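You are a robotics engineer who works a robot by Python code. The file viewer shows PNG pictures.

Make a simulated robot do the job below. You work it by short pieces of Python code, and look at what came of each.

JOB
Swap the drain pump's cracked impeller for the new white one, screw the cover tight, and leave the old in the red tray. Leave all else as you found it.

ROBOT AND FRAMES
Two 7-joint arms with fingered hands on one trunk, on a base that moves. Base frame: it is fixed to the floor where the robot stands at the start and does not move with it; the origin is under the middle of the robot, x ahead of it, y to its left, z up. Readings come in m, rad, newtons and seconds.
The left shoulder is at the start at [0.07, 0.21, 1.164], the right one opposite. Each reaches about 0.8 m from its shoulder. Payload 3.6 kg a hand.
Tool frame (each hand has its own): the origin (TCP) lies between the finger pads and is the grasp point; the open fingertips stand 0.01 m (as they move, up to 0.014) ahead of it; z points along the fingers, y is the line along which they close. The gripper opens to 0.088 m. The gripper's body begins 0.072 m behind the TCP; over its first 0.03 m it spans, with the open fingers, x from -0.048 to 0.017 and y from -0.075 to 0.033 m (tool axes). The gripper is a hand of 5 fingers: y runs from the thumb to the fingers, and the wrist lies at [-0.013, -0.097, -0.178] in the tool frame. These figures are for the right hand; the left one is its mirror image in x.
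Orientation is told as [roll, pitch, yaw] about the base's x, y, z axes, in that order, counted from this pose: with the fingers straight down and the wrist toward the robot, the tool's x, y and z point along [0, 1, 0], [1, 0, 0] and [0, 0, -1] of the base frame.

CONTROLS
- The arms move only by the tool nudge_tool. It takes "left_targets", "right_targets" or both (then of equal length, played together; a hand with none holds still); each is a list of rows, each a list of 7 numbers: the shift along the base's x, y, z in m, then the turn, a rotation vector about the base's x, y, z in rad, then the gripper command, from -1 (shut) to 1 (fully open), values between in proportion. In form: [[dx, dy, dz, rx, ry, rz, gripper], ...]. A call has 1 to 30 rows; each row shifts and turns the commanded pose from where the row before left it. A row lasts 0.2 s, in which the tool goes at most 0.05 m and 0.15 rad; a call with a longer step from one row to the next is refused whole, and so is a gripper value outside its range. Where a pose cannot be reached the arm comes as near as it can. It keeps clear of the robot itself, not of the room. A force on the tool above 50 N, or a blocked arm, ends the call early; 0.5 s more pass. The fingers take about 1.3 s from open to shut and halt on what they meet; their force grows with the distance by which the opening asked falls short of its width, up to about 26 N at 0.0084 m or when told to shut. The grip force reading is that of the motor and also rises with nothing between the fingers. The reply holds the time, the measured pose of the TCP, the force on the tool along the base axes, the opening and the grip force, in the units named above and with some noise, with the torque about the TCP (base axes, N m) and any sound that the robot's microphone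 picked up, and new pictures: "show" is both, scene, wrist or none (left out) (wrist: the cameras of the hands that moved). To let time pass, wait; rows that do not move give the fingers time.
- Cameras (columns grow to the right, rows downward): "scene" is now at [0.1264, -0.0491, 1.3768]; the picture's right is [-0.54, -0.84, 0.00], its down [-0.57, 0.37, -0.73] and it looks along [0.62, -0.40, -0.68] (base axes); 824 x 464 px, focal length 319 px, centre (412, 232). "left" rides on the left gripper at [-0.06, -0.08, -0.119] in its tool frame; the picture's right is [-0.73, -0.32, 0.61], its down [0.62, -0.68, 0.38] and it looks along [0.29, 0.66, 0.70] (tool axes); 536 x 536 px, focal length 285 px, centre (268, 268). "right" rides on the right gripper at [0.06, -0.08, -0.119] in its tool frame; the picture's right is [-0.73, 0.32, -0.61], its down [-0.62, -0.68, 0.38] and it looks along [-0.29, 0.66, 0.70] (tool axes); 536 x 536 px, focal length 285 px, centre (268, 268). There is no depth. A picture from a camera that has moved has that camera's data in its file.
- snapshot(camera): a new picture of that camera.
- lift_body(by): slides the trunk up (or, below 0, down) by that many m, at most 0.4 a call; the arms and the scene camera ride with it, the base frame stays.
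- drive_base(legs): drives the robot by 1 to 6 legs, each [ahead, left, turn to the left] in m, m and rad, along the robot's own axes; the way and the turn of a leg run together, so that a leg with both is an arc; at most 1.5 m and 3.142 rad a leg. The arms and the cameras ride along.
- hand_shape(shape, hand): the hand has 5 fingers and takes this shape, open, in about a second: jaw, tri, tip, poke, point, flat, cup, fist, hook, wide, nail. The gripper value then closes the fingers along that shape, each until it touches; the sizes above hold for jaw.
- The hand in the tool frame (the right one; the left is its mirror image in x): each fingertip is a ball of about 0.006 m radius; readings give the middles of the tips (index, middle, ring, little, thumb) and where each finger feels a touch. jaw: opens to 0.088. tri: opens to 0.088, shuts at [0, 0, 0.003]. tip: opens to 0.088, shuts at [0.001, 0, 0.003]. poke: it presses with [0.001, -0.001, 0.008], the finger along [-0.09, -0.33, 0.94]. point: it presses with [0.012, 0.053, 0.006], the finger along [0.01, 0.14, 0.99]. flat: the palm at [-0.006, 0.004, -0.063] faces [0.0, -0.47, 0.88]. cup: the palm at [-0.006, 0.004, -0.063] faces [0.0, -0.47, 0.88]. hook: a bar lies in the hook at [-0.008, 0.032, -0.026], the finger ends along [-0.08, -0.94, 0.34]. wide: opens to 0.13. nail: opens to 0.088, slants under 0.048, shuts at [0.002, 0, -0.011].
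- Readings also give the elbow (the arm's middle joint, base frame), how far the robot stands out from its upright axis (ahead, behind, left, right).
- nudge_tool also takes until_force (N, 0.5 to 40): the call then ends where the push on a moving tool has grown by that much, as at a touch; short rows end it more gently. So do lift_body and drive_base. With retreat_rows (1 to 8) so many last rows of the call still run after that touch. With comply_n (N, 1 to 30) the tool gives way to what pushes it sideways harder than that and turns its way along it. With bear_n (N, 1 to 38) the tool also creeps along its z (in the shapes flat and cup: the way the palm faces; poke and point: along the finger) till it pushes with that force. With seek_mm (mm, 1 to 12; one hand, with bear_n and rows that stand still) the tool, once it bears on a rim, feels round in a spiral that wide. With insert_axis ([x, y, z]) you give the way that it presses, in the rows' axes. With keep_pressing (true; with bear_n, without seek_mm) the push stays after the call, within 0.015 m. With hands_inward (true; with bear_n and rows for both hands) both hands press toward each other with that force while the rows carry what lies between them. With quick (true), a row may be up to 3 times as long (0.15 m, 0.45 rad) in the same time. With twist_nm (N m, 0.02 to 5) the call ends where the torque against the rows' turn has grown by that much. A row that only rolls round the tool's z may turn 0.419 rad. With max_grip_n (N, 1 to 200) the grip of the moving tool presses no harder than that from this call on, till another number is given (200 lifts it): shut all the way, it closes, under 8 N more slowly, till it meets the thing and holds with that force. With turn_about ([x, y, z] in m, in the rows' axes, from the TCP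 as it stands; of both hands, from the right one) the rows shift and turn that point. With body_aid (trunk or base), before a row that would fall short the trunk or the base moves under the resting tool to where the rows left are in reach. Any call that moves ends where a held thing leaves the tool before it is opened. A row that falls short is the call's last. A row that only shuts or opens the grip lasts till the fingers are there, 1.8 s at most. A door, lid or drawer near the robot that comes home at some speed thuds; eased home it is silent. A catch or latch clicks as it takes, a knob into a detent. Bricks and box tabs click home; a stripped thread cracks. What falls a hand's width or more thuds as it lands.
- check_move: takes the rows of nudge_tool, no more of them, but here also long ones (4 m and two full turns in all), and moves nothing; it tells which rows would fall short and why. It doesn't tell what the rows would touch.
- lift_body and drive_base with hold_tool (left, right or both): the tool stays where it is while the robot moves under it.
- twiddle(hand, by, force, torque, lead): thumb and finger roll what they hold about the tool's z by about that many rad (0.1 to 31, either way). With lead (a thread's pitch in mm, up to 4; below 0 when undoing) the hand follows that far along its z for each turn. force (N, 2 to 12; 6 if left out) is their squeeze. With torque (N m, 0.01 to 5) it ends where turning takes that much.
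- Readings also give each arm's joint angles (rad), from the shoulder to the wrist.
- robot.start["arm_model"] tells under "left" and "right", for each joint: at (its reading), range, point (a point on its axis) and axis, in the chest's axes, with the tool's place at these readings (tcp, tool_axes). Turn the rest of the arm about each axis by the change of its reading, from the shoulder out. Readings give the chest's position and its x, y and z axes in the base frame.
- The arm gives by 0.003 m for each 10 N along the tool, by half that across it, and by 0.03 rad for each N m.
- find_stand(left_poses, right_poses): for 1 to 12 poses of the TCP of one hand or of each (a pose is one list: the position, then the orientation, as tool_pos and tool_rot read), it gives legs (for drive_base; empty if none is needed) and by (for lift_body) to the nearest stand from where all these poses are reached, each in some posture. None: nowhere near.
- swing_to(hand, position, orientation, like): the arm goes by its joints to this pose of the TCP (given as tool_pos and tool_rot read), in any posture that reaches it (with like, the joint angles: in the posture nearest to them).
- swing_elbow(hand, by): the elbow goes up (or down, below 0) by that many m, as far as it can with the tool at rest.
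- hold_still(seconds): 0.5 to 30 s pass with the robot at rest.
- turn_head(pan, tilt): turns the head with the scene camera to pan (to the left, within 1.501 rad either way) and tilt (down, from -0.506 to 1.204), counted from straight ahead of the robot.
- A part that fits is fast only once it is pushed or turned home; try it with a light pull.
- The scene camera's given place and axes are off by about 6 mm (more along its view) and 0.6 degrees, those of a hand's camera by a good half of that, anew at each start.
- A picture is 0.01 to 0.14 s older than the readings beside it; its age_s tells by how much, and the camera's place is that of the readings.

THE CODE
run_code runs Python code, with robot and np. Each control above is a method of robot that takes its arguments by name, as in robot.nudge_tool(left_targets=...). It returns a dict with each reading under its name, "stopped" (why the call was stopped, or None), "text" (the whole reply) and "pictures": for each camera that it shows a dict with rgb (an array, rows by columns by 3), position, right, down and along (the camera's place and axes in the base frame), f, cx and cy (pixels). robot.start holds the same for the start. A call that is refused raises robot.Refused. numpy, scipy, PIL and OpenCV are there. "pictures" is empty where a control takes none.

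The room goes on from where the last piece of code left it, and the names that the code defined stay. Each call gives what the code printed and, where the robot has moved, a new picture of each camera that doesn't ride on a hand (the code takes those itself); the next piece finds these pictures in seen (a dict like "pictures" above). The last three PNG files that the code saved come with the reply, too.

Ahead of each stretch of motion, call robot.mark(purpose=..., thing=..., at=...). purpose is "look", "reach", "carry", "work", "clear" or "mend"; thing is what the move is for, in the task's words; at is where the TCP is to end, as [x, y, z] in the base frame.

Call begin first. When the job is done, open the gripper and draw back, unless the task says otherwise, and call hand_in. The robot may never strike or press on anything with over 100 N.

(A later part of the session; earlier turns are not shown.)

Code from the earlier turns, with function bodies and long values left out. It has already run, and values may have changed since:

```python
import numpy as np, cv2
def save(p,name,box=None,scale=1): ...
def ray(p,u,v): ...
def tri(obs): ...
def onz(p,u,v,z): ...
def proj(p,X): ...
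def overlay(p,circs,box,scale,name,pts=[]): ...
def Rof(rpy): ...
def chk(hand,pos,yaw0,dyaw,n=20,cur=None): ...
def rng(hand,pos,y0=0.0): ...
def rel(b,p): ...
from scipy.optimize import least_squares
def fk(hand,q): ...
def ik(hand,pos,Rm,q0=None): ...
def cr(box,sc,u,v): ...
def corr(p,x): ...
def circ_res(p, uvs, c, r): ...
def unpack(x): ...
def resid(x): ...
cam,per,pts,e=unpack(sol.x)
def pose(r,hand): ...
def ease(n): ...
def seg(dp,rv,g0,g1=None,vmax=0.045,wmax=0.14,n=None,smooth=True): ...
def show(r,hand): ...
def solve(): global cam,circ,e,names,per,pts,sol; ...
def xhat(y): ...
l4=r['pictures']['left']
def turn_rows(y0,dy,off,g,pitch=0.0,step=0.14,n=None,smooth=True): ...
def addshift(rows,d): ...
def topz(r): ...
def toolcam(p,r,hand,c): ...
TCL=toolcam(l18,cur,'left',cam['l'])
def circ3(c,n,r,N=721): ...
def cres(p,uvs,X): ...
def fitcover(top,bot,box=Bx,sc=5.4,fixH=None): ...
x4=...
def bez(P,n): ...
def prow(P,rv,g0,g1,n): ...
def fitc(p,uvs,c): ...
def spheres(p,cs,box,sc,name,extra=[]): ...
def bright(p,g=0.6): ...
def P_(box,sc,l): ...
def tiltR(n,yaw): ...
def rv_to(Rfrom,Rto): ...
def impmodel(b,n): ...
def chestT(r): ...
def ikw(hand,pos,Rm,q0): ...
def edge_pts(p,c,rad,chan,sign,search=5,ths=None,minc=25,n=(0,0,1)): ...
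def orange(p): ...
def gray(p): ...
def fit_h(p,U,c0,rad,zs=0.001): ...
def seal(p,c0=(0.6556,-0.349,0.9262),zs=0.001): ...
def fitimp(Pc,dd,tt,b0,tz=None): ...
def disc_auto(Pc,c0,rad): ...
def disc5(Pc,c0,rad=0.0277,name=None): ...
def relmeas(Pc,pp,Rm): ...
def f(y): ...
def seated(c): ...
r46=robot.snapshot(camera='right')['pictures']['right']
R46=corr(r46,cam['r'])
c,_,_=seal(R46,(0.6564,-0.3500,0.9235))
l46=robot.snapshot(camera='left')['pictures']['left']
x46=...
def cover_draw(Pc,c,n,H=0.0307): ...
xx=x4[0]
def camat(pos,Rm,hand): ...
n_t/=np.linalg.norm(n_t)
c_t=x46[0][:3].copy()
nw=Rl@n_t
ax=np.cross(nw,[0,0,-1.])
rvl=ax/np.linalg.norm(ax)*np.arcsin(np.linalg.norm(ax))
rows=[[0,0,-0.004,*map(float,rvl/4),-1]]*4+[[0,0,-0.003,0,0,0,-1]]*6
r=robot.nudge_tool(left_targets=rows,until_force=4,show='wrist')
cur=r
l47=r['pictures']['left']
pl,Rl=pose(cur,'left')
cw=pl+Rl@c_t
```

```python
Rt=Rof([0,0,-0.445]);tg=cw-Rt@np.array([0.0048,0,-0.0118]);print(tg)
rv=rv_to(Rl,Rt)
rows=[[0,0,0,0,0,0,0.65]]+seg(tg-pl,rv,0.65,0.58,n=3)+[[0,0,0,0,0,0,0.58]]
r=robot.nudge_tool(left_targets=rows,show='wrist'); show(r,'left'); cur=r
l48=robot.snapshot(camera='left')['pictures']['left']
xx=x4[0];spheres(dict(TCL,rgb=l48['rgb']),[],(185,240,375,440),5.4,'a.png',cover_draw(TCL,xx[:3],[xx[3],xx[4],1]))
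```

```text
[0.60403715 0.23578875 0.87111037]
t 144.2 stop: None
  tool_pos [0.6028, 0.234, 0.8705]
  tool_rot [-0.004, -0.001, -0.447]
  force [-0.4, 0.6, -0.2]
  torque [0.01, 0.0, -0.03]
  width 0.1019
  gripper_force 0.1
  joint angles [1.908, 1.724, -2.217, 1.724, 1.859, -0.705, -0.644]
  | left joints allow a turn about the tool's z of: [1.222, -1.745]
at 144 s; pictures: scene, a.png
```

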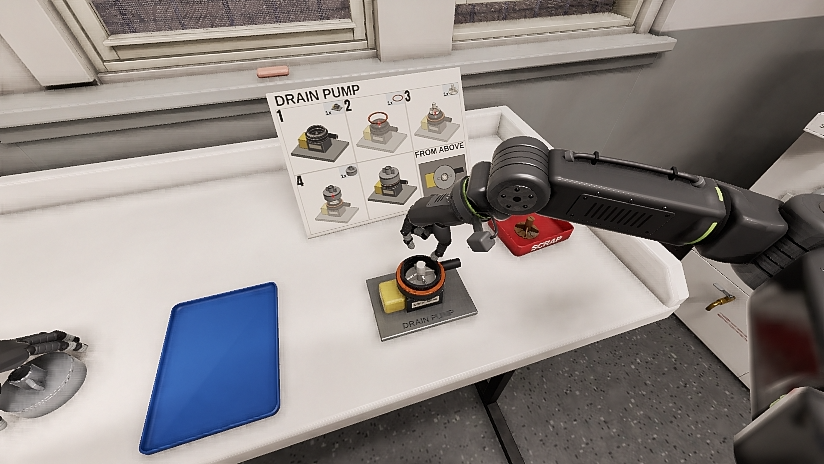

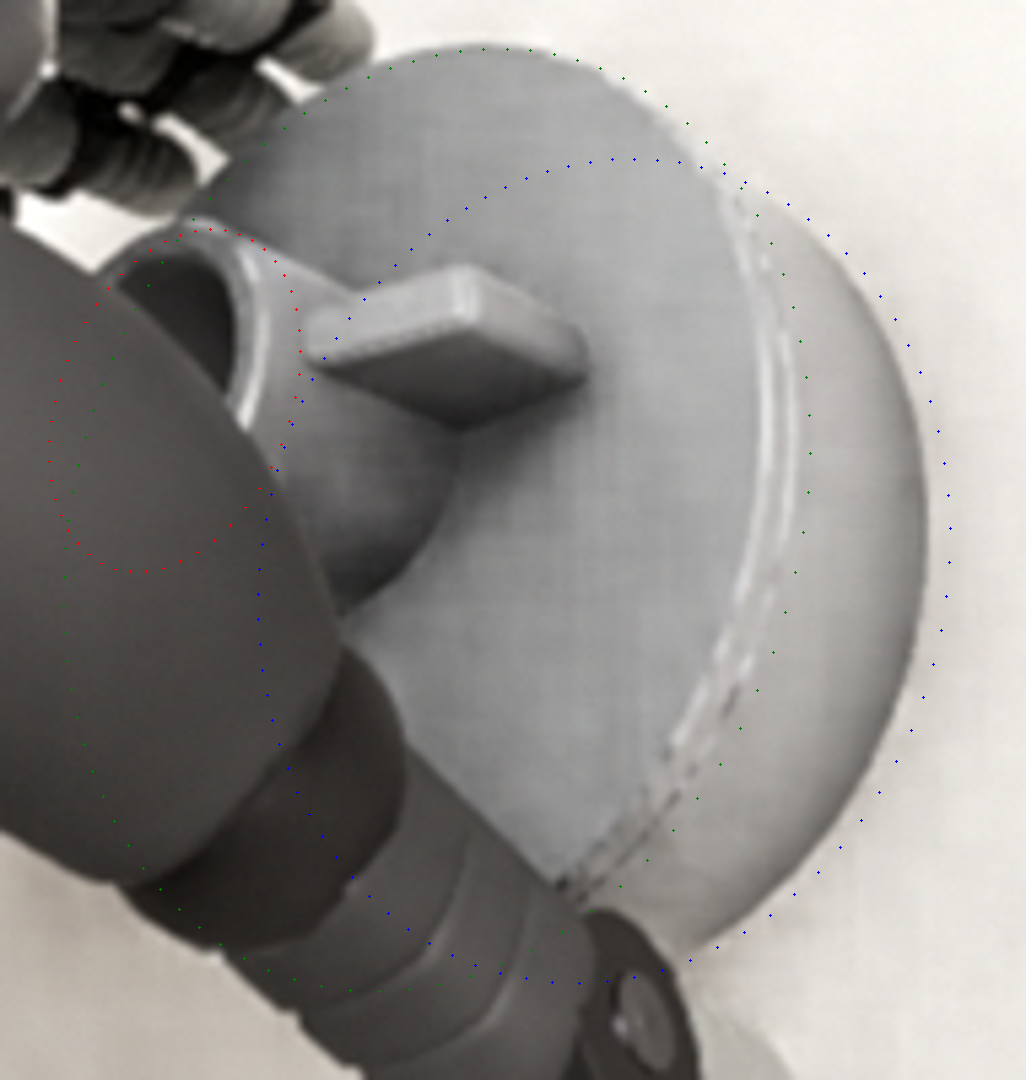

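```python
r=robot.nudge_tool(left_targets=[[0.0007,0.0014,0,0,0,0,0.5]]+[[0,0,0,0,0,0,-1]]*3,max_grip_n=200,show='wrist'); show(r,'left'); cur=r
l49=robot.snapshot(camera='left')['pictures']['left']
xx=x4[0];spheres(dict(TCL,rgb=l49['rgb']),[],(185,240,375,440),5.4,'a.png',cover_draw(TCL,xx[:3],[xx[3],xx[4],1]))
pl,Rl=pose(cur,'left');pr,Rr=pose(cur,'right')
n=22
endL=np.array([0.6575,-0.353,0.99])
PLc=[pl,pl+[0,0,0.16],[0.64,-0.1,1.04],[0.6575,-0.353,1.05],endL]
Lrows=prow(PLc,[0,0,0.75+0.447],-1,-1,n)
endR=np.array([0.66,-0.61,0.965])
Rrows=prow([pr,[0.66,-0.45,1.02],[0.66,-0.58,1.0],endR],rv_to(Rr,Rof([0,0,1.2])),-0.35,-0.35,12)+[[0,0,0,0,0,0,-0.35]]*(n-12)
print(bez(PLc,n).round(3).tolist(),max(np.linalg.norm(x[:3]) for x in Lrows))
print(robot.check_move(left_targets=Lrows+[[0,0,-0.035,0,0,0,-1]]+[[0,0,0,0,0,-0.465,-1]]*7,right_targets=Rrows+[[0,0,0,0,0,0,-0.35]]*8)['text'])
```

```text
t 146.1 stop: None
  tool_pos [0.6046, 0.2369, 0.8719]
  tool_rot [-0.004, -0.001, -0.447]
  force [-1.8, -0.4, 4.2]
  torque [0.0, 0.04, 0.0]
  width 0.0798
  gripper_force 26.0
  joint angles [1.909, 1.723, -2.213, 1.716, 1.866, -0.712, -0.651]
  | left_mean force: [-0.71, 0.01, 3.43]
  | left_touch: [[-0.0057, 0.0412, -0.0104], [0.0088, 0.0437, 0.0035], [0.0219, 0.04, 0.0001], -, [0.0, -0.0408, -0.0099]]
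  | right_mean force: [-0.04, 0.08, 0.02]
  | left joints allow a turn about the tool's z of: [1.222, -1.745]
[[0.605, 0.237, 0.872], [0.605, 0.235, 0.89], [0.605, 0.229, 0.91], [0.607, 0.216, 0.931], [0.609, 0.196, 0.95], [0.611, 0.172, 0.966], [0.614, 0.143, 0.981], [0.617, 0.112, 0.992], [0.62, 0.078, 1.002], [0.624, 0.042, 1.011], [0.627, 0.005, 1.017], [0.631, -0.033, 1.023], [0.634, -0.071, 1.027], [0.638, -0.109, 1.029], [0.641, -0.145, 1.031], [0.644, -0.181, 1.032], [0.647, -0.215, 1.031], [0.649, -0.247, 1.029], [0.652, -0.276, 1.027], [0.654, -0.303, 1.022], [0.656, -0.326, 1.016], [0.657, -0.345, 1.006], [0.658, -0.353, 0.99]] 0.0382698075625916
every row is in reach
left fingertips at the last pose, as now bent (base frame): [[0.616, -0.378, 0.951], [0.626, -0.389, 0.951], [0.637, -0.397, 0.954], [0.645, -0.408, 0.967], [0.695, -0.324, 0.952]]
right fingertips at the last pose, as now bent (base frame): [[0.668, -0.591, 0.961], [0.667, -0.616, 1.004], [0.678, -0.623, 1.011], [0.686, -0.627, 1.016], [0.653, -0.63, 0.962]]
at 146 s; pictures: scene, a.png
```

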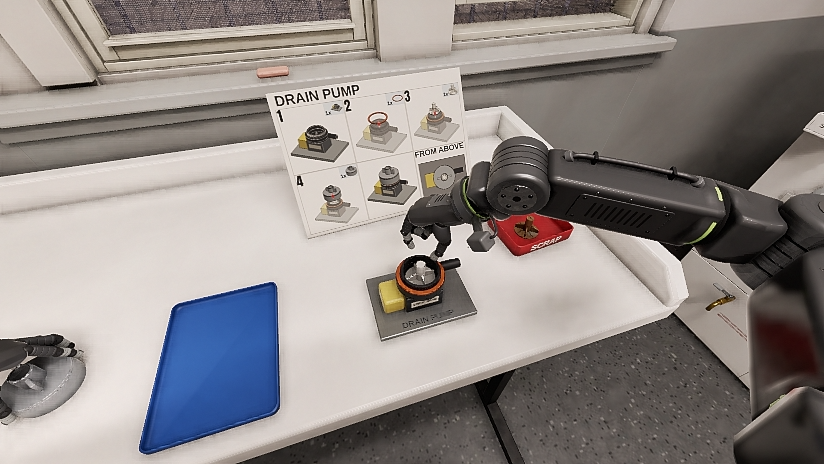

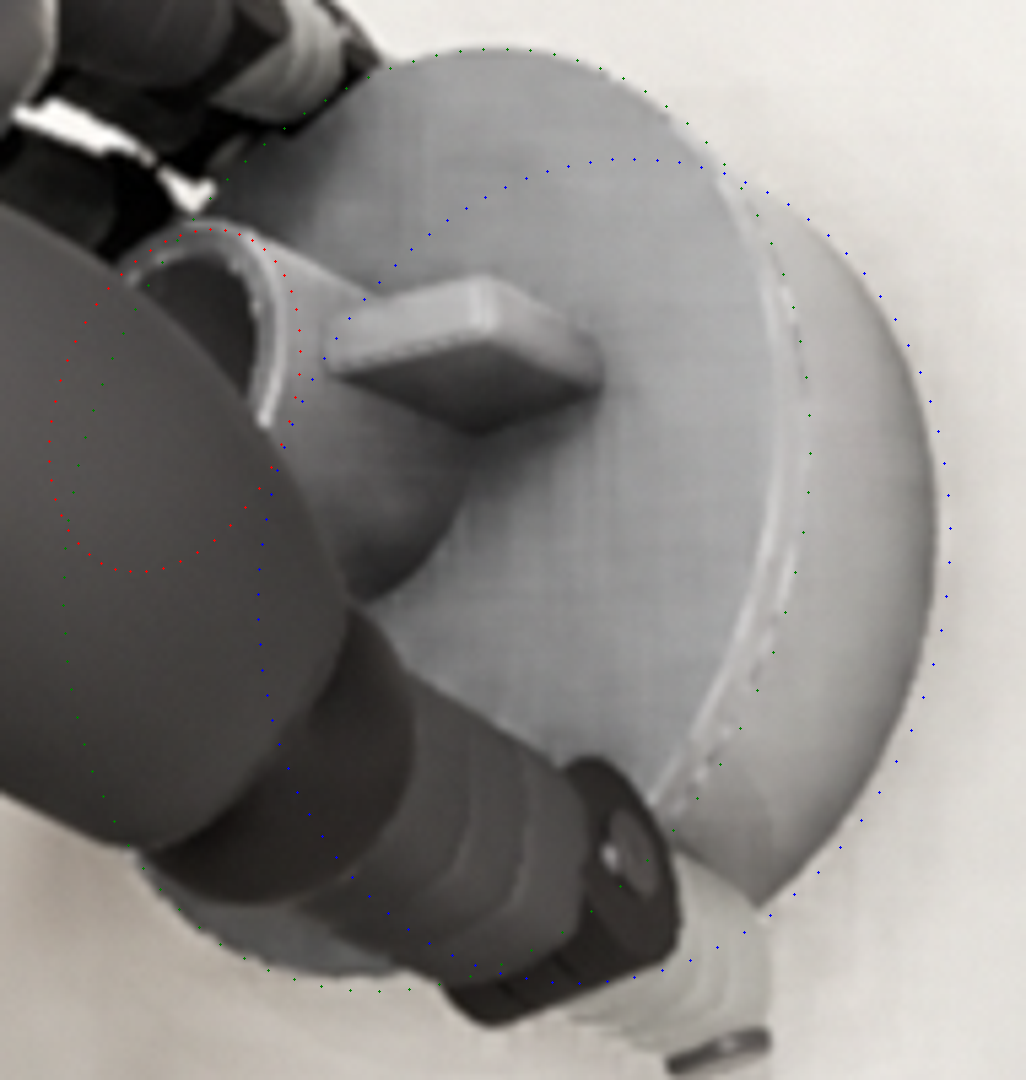

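```python
robot.mark(purpose='carry',thing='pump cover',at=[0.6575,-0.353,0.98])
endL=np.array([0.6575,-0.353,0.98])
PLc=[pl,pl+[0,0,0.16],[0.64,-0.1,1.04],[0.6575,-0.353,1.05],endL]
Lrows=prow(PLc,[0.004,0.001,0.75+0.447],-1,-1,n)
Lrows=prow(PLc,[0,0,0.75+0.447],-1,-1,n)
r=robot.nudge_tool(left_targets=Lrows+[[0,0,0,0,0,0,-1]]*2,right_targets=Rrows+[[0,0,0,0,0,0,-0.35]]*2,show='both'); show(r,'left'); show(r,'right'); cur=r
l50=robot.snapshot(camera='left')['pictures']['left'];r50=robot.snapshot(camera='right')['pictures']['right'];s50=robot.snapshot(camera='scene')['pictures']['scene']
xx=x4[0];spheres(dict(TCL,rgb=l50['rgb']),[],(185,240,415,440),4.8,'a.png',cover_draw(TCL,xx[:3],[xx[3],xx[4],1]))
save(r50,'b.png',(190,0,350,150),6.5)
save(s50,'c.png',(380,225,465,305),11)
```

```text
t 151.7 stop: None
  tool_pos [0.6585, -0.3531, 0.9813]
  tool_rot [-0.005, 0.006, 0.751]
  force [0.0, 0.6, -1.0]
  torque [0.0, -0.03, 0.0]
  width 0.08
  gripper_force 25.7
  joint angles [2.129, -0.316, -2.135, 1.47, 1.763, -1.41, 2.349]
  | left_mean force: [0.03, -0.15, -0.84]
  | left_touch: [[-0.0052, 0.0426, -0.0072], [0.0086, 0.0422, 0.0035], [0.0235, 0.0404, 0.001], -, [0.0008, -0.0405, -0.0089]]
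  | right_mean force: [-0.03, -0.11, 0.15]
  | left joints allow a turn about the tool's z of: [1.745, 0.0]
  | right joints allow a turn about the tool's z of: [1.745, -0.349]
t 151.7 stop: None
  tool_pos [0.6601, -0.6125, 0.9644]
  tool_rot [0.004, -0.002, 1.198]
  force [-0.1, -1.0, -0.5]
  torque [-0.01, 0.01, -0.03]
  width 0.0299
  gripper_force 0.2
  joint angles [1.237, 1.384, -1.243, 1.669, 2.051, -1.206, -1.021]
  | left_mean force: [0.03, -0.15, -0.84]
  | left_touch: [[-0.0052, 0.0426, -0.0072], [0.0086, 0.0422, 0.0035], [0.0235, 0.0404, 0.001], -, [0.0008, -0.0405, -0.0089]]
  | right_mean force: [-0.03, -0.11, 0.15]
  | left joints allow a turn about the tool's z of: [1.745, 0.0]
  | right joints allow a turn about the tool's z of: [1.745, -0.349]
at 152 s; pictures: scene, a.png, b.png, c.png
```

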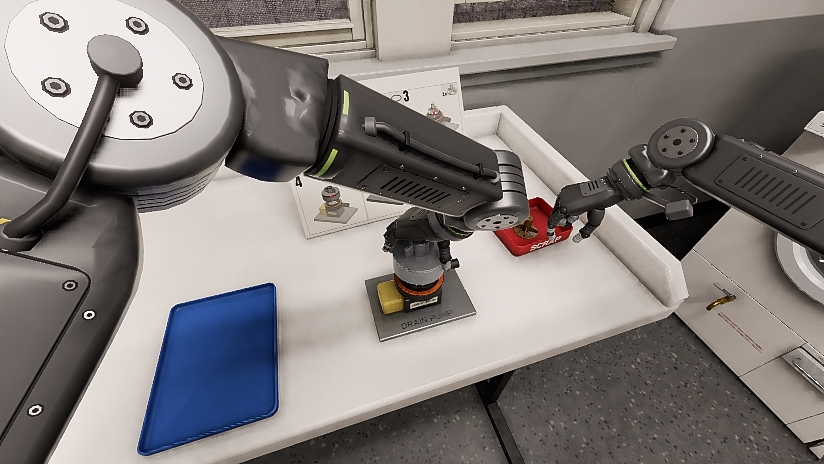

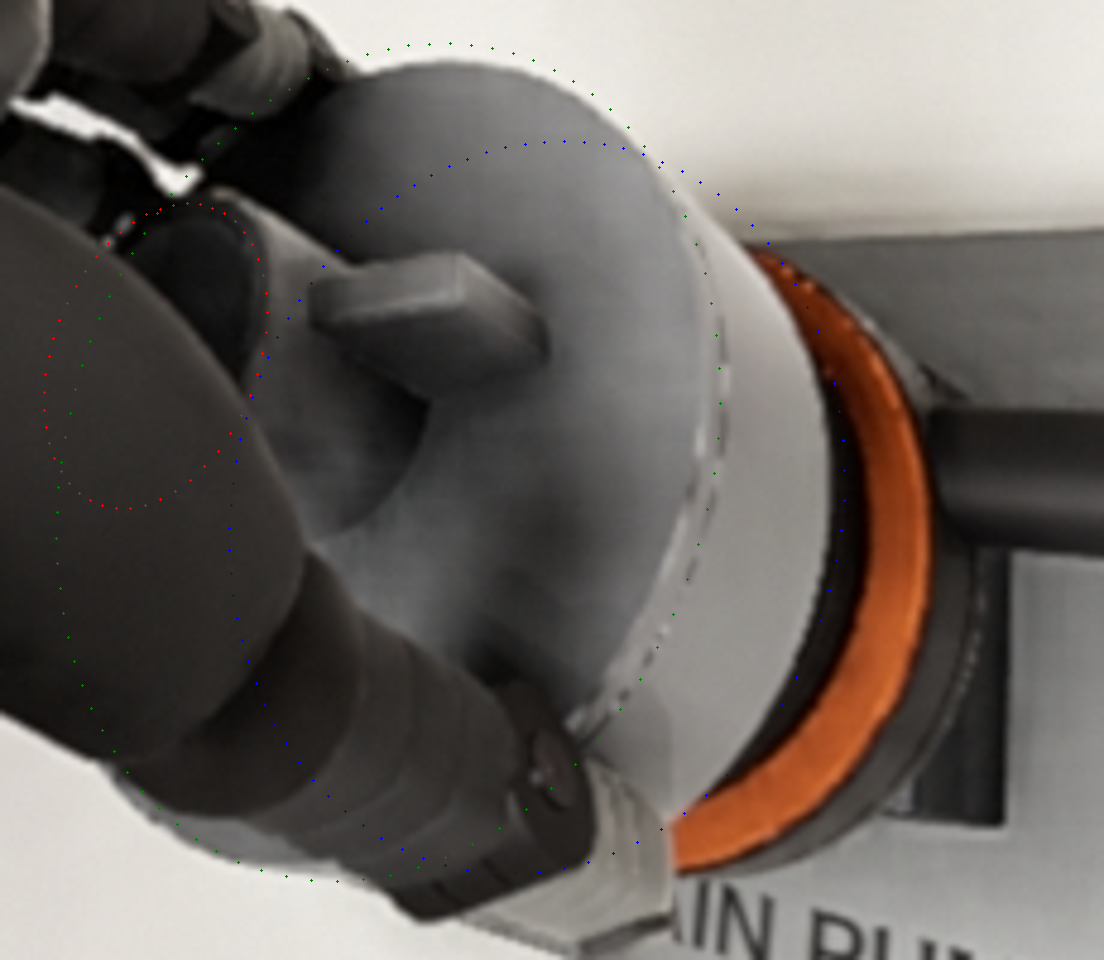

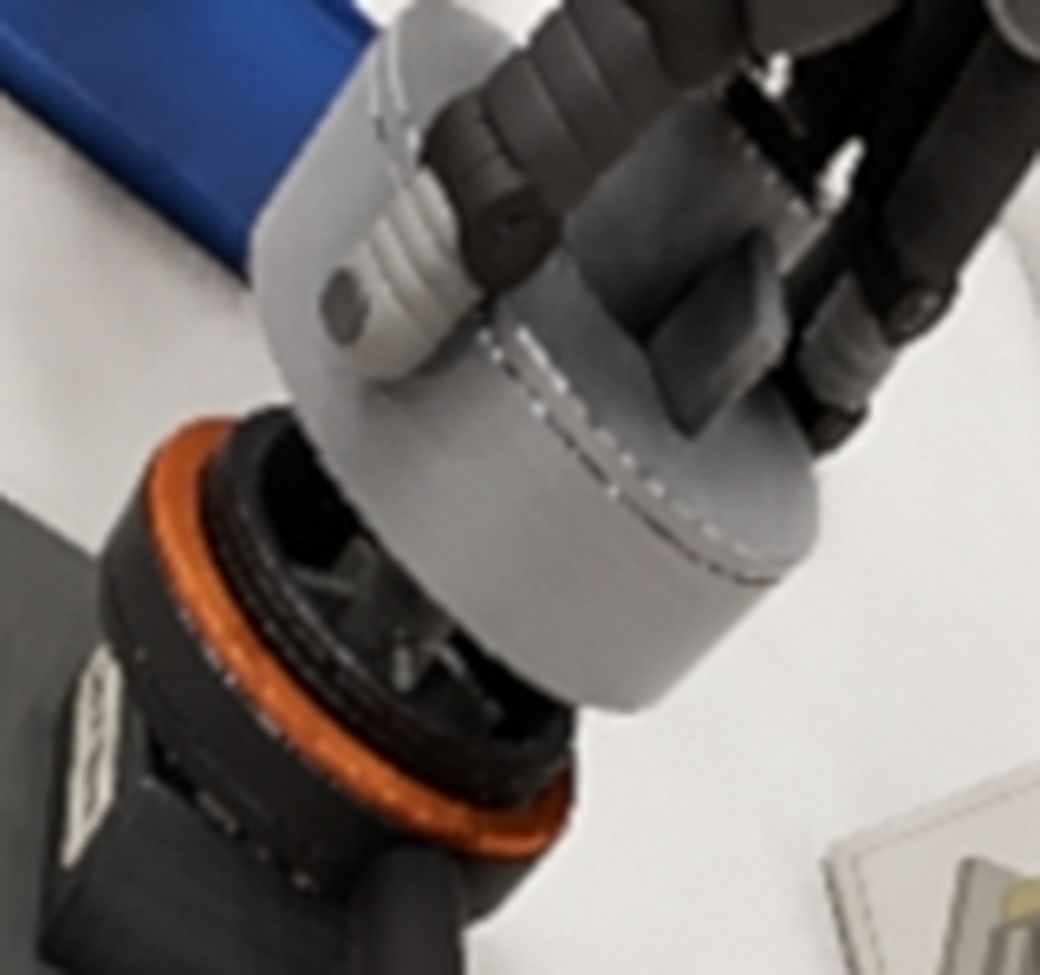

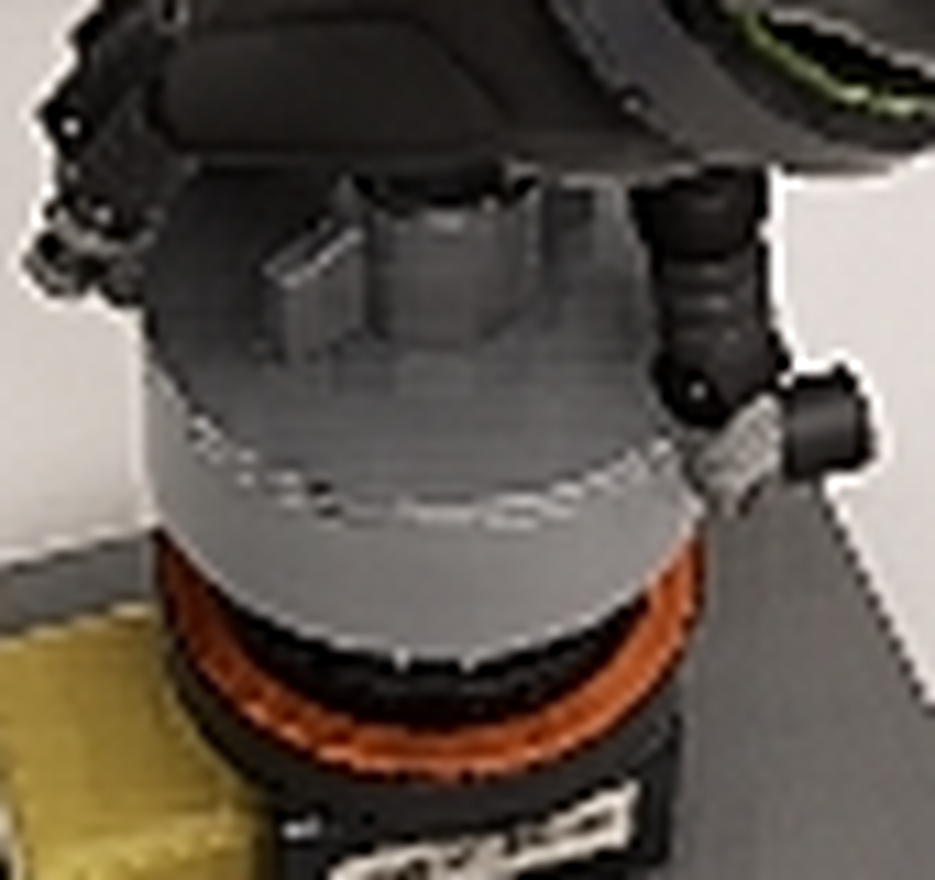

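```python
S0=np.array([0.6555,-0.349,0.9255])
def anchor(p,c,zs=0.0003):
    Pc=corr(p,c);cs,e_,U=seal(Pc,S0,zs=zs);print('seal',cs.round(4),round(e_,2),len(U))
    return dict(Pc,position=Pc['position']-(cs-S0)),U
AL,UL=anchor(l50,cam['l']);AR,UR=anchor(r50,cam['r']);AS,US=anchor(s50,cam['s'])
EP={'R':(AR,P_((190,0),6.5,[(385,30),(375,90),(400,175),(490,355),(540,415),(615,495),(690,552),(760,582),(805,560),(820,505),(805,445)]),P_((190,0),6.5,[(250,260),(265,330),(298,410),(350,495),(420,578),(500,655),(570,700),(625,713)])),
'L':(AL,P_((185,240),4.8,[(370,72),(450,60),(530,77),(600,118),(115,775),(170,828),(260,862),(705,260),(724,385),(712,500),(690,580),(650,660),(605,718)]),P_((185,240),4.8,[(760,260),(805,340),(829,440),(832,530),(812,630),(770,720),(715,790)])),
'S':(AS,P_((380,225),11,[(140,320),(190,430),(310,500),(450,520),(580,495),(670,440)]),P_((380,225),11,[(152,500),(200,580),(300,640),(430,668),(560,640),(660,570),(700,510)]))}
def fit3(keys):
    def f(x):
        n=np.array([x[3],x[4],1.]);n/=np.linalg.norm(n);o=[]
        for k in keys:
            Pc,t,b=EP[k];o+=list(cres(Pc,t,circ3(x[:3]+n*x[5],n,x[6])))+list(cres(Pc,b,circ3(x[:3],n,x[6])))
        return np.r_[o,(x[5]-0.030)/0.001,(x[6]-0.043)/0.0002]
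    s_=least_squares(f,[0.655,-0.349,0.958,0,0,0.03,0.043],x_scale=[.001]*3+[.02]*2+[.001]*2);return s_.x,np.sqrt(np.mean(s_.fun**2))
for keys in ('RLS','RS','RL','R','L'):
    x,e_=fit3(keys);print(keys,(x[:3]-S0).round(4),x[3:].round(4),round(e_,2))
x,_=fit3('RLS');n=np.array([x[3],x[4],1.]);n/=np.linalg.norm(n)
ex=[(circ3(x[:3],n,x[6],90),'blue'),(circ3(x[:3]+n*x[5],n,x[6],90),'green'),(circ3(S0,[0,0,1],0.0431,90),'cyan')]
spheres(AR,[],(190,0,350,150),6.5,'a.png',ex);spheres(AL,[],(185,240,415,440),4.8,'b.png',ex);spheres(AS,[],(380,225,465,305),11,'c.png',ex)
```

```text
seal [ 0.6545 -0.3468  0.9255] 0.12 56
seal [ 0.6565 -0.3431  0.9229] 0.13 85
seal [ 0.6561 -0.3486  0.9255] 0.2 69
RLS [-0.0015  0.0007  0.0323] [ 0.0535 -0.044   0.0292  0.0435] 0.92
RS [-0.0012  0.0032  0.0323] [ 0.054  -0.0709  0.0291  0.0433] 0.79
RL [-0.0016  0.0003  0.0328] [ 0.056  -0.0519  0.0293  0.0432] 0.86
R [-0.0027 -0.0027  0.0358] [ 0.0638 -0.0908  0.0284  0.043 ] 0.53
L [-0.0016 -0.0002  0.0324] [ 0.05   -0.0487  0.0305  0.043 ] 0.58
at 152 s; pictures: a.png, b.png, c.png
```

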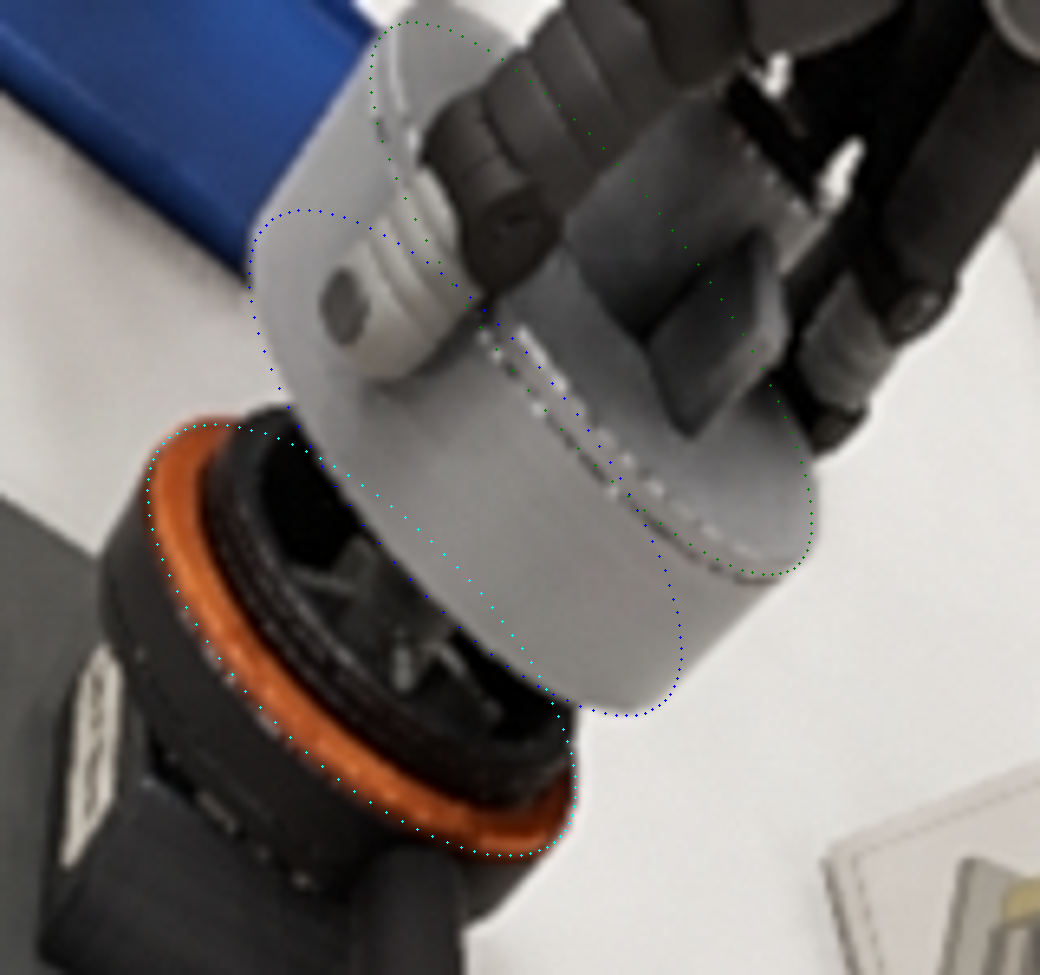

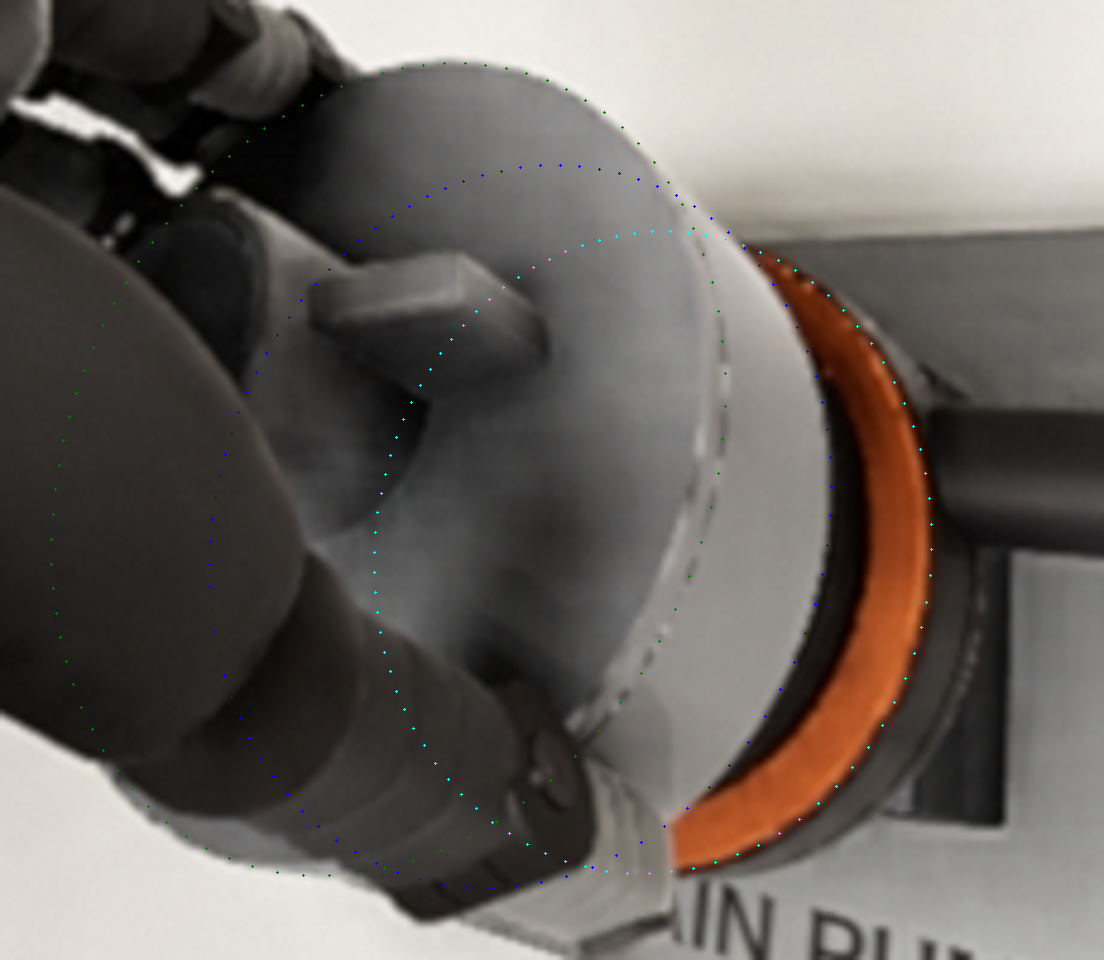

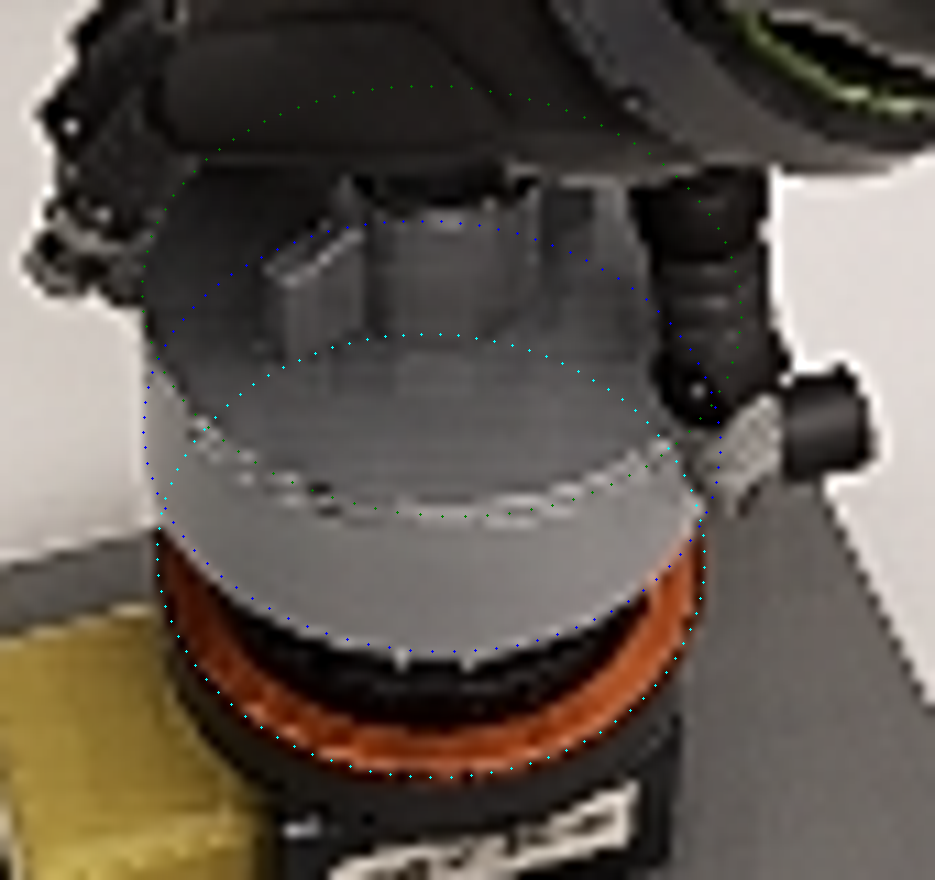

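```python
robot.mark(purpose='carry',thing='pump cover',at=[0.658,-0.353,0.965])
ta=[-0.0055,0.0068,-0.023]
rows=[[0.0015*k,-0.0005*k,-0.0155*k,-0.04*k,-0.06*k,-0.03*k,-1] for k in (0.2,0.3,0.3,0.2)]+[[0,0,0,0,0,0,-1]]*2
t_=robot.check_move(left_targets=rows+[[0,0,-0.008,0,0,0,-1]]+[[0,0,0,0,0,-0.46,-1]]*7)['text'];print(t_[:400])
assert 'every row' in t_
r=robot.nudge_tool(left_targets=rows,turn_about=ta,until_force=5,show='wrist'); show(r,'left'); cur=r
l51=robot.snapshot(camera='left')['pictures']['left'];r51=robot.snapshot(camera='right')['pictures']['right'];s51=robot.snapshot(camera='scene')['pictures']['scene']
def anchor2(p,c,prev):
    Pc=corr(p,c);ch=orange(Pc);cs=np.array(prev,float)
    for sr in (4,2.5):
        U=edge_pts(Pc,cs,0.0431,ch,-1,sr,minc=14);cs,e_=fit_h(Pc,U,np.r_[cs[:2],prev[2]],0.0431,0.0003)
    print('seal',cs.round(4),round(e_,2),len(U));return dict(Pc,position=Pc['position']-(cs-S0))
AL=anchor2(l51,cam['l'],[0.6545,-0.3468,0.9255]);AR=dict(AR,rgb=r51['rgb']);AS=anchor2(s51,cam['s'],[0.6561,-0.3486,0.9255])
def ideal(h): return [(circ3(S0+[0,0,h],[0,0,1],0.0433,90),'blue'),(circ3(S0+[0,0,h+0.0293],[0,0,1],0.0433,90),'green'),(circ3(S0,[0,0,1],0.0431,90),'cyan')]
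ex=ideal(0.0168)
spheres(AR,[],(190,0,350,150),6.5,'a.png',ex);spheres(AL,[],(185,240,415,440),4.8,'b.png',ex);spheres(AS,[],(380,225,465,305),11,'c.png',ex)
```

```text
every row is in reach
left fingertips at the last pose, as now bent (base frame): [[0.618, -0.377, 0.954], [0.628, -0.388, 0.952], [0.639, -0.397, 0.954], [0.647, -0.408, 0.967], [0.697, -0.326, 0.953]]
t 153.2 stop: None
  tool_pos [0.6573, -0.3518, 0.9647]
  tool_rot [-0.076, -0.017, 0.726]
  force [-0.3, -0.3, -0.5]
  torque [0.0, 0.03, 0.01]
  width 0.08
  gripper_force 26.7
  joint angles [2.075, -0.278, -2.108, 1.553, 1.616, -1.405, 2.466]
  | left_mean force: [0.28, -0.19, -0.74]
  | left_touch: [[-0.0045, 0.0419, -0.007], [0.009, 0.0429, 0.0035], [0.0219, 0.0404, 0.0006], -, [0.0003, -0.0422, -0.0089]]
  | right_mean force: [-0.44, -0.07, 0.57]
  | left joints allow a turn about the tool's z of: [1.92, -0.175]
seal [ 0.6536 -0.3464  0.9255] 0.13 42
seal [ 0.6558 -0.3485  0.9255] 0.1 52
at 153 s; pictures: scene, a.png, b.png, c.png
```

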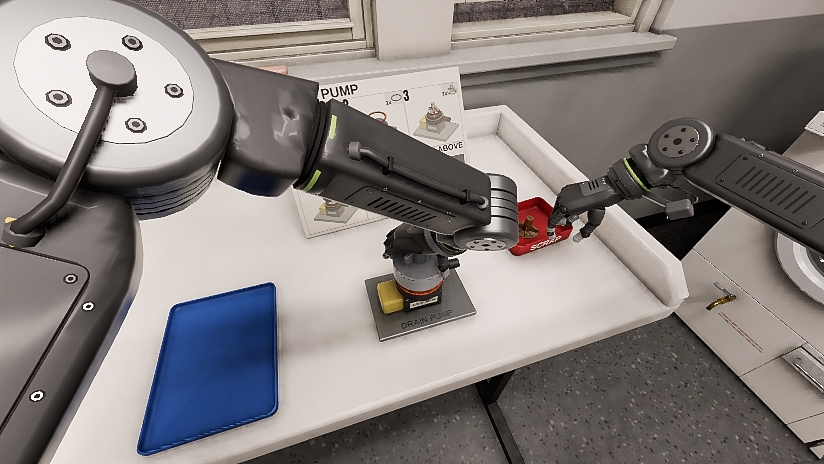

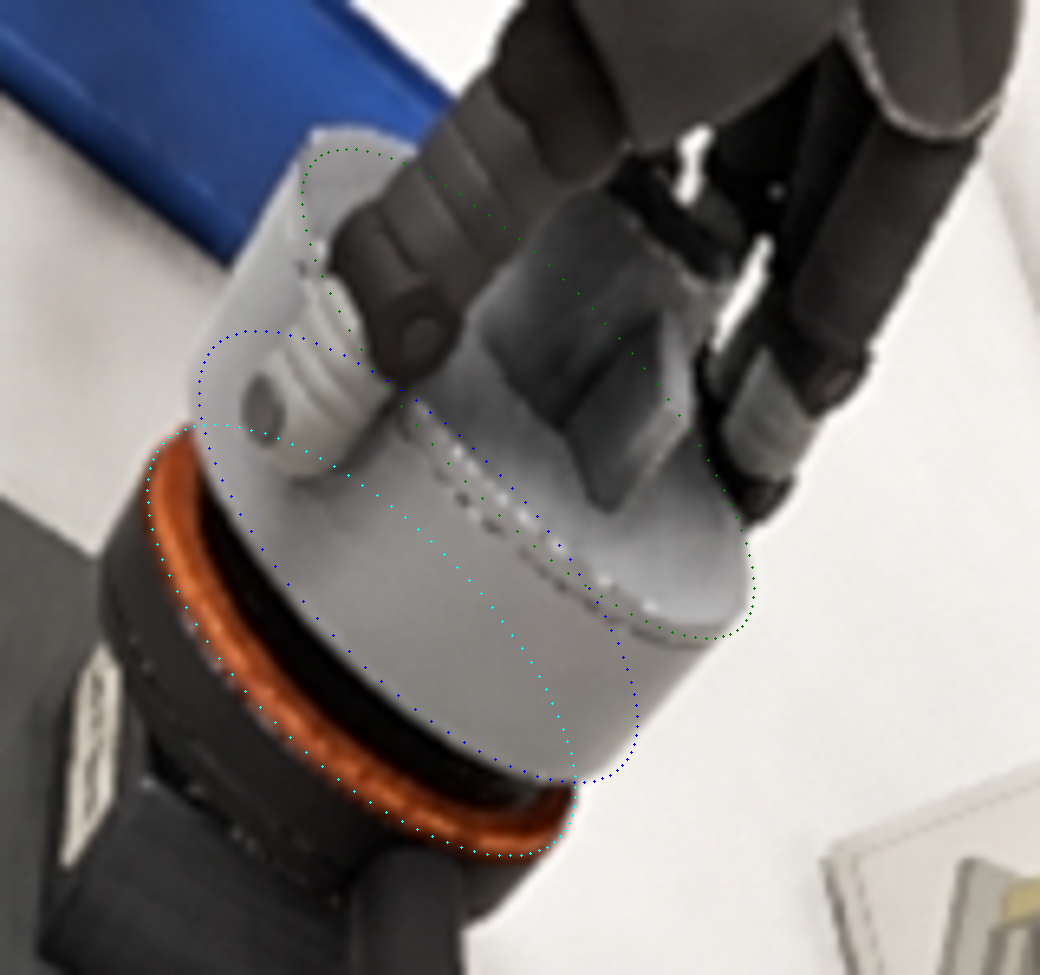

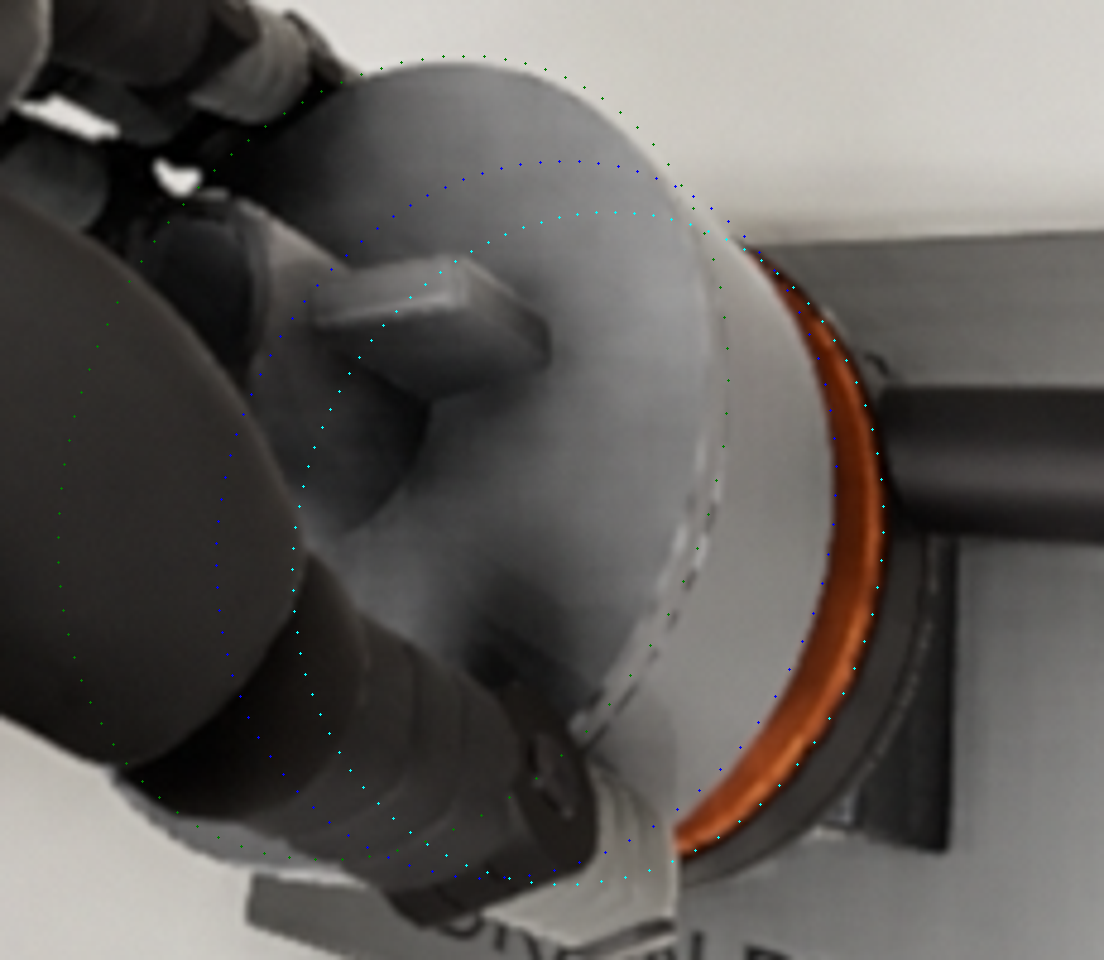

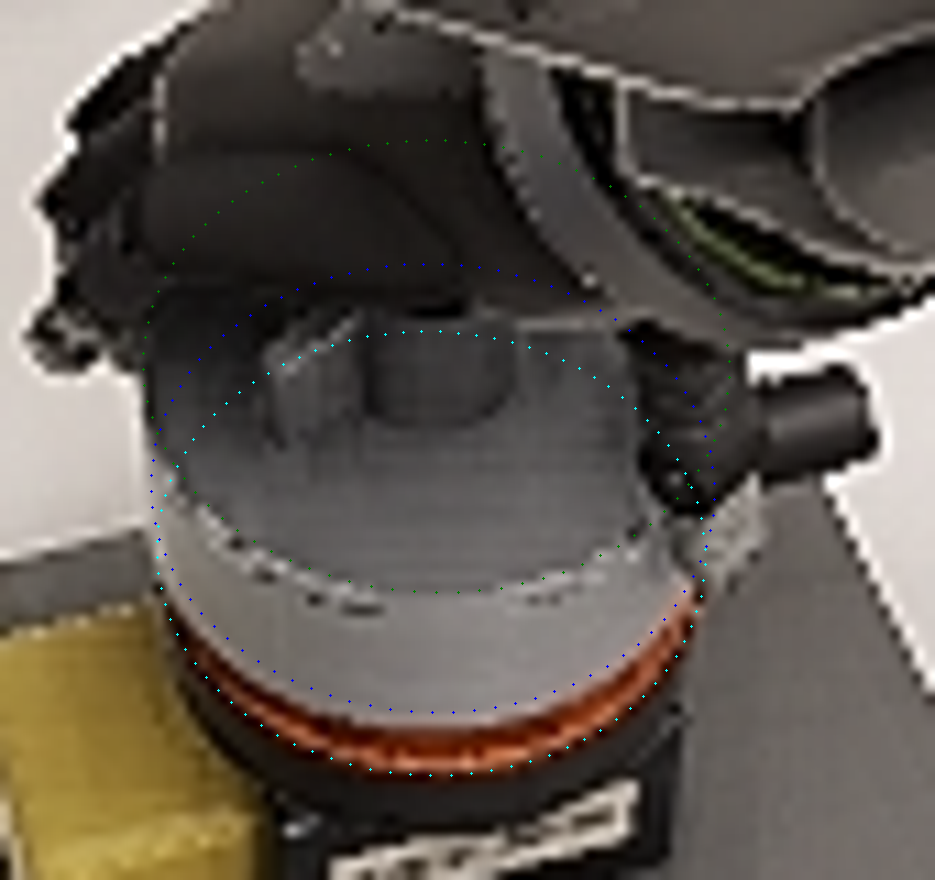

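```python
robot.mark(purpose='carry',thing='pump cover',at=[0.6585,-0.352,0.958])
rows=[[0.0012,0,-0.001,0,0,0,-1]]+[[0,0,-0.002,0,0,0,-1]]*7
r=robot.nudge_tool(left_targets=rows,until_force=4,show='wrist'); show(r,'left'); cur=r; print('top',topz(r))
l52=robot.snapshot(camera='left')['pictures']['left'];r52=robot.snapshot(camera='right')['pictures']['right'];s52=robot.snapshot(camera='scene')['pictures']['scene']
AL=anchor2(l52,cam['l'],[0.6540,-0.3466,0.9255]);AR=dict(AR,rgb=r52['rgb']);AS=anchor2(s52,cam['s'],[0.6561,-0.3486,0.9255])
h=0.0168-(0.9647-r['left_tool_pos'][2]);print(h)
ex=ideal(h)
spheres(AR,[],(190,0,350,150),6.5,'a.png',ex);spheres(AL,[],(185,240,415,440),4.8,'b.png',ex);spheres(AS,[],(380,225,465,305),11,'c.png',ex)
```

```text
t 154.8 stop: stopped in row 6 (left hand): the force on the tool changed by as much as was asked; the commanded pose now lies on the row's line, as far along as the tool got
  tool_pos [0.6593, -0.3523, 0.9608]
  tool_rot [-0.072, -0.027, 0.727]
  force [1.5, -1.1, 1.7]
  torque [0.14, -0.12, 0.04]
  width 0.0812
  gripper_force 25.7
  joint angles [2.065, -0.291, -2.119, 1.538, 1.607, -1.408, 2.464]
  | left_touch: [[-0.0053, 0.0412, -0.0056], [0.0092, 0.042, 0.0042], [0.0218, 0.0393, 0.0008], -, [0.0011, -0.0434, -0.0083]]
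  | left joints allow a turn about the tool's z of: [1.92, -0.175]
  | stopped in row 6 (left hand): the force on the tool changed by as much as was asked; the commanded pose now lies on the row's line, as far along as the tool got
top 0.9678
seal [ 0.6544 -0.3468  0.9255] 0.15 33
seal [ 0.6557 -0.3487  0.9255] 0.1 49
0.012899999999999984
at 155 s; pictures: scene, a.png, b.png, c.png
```

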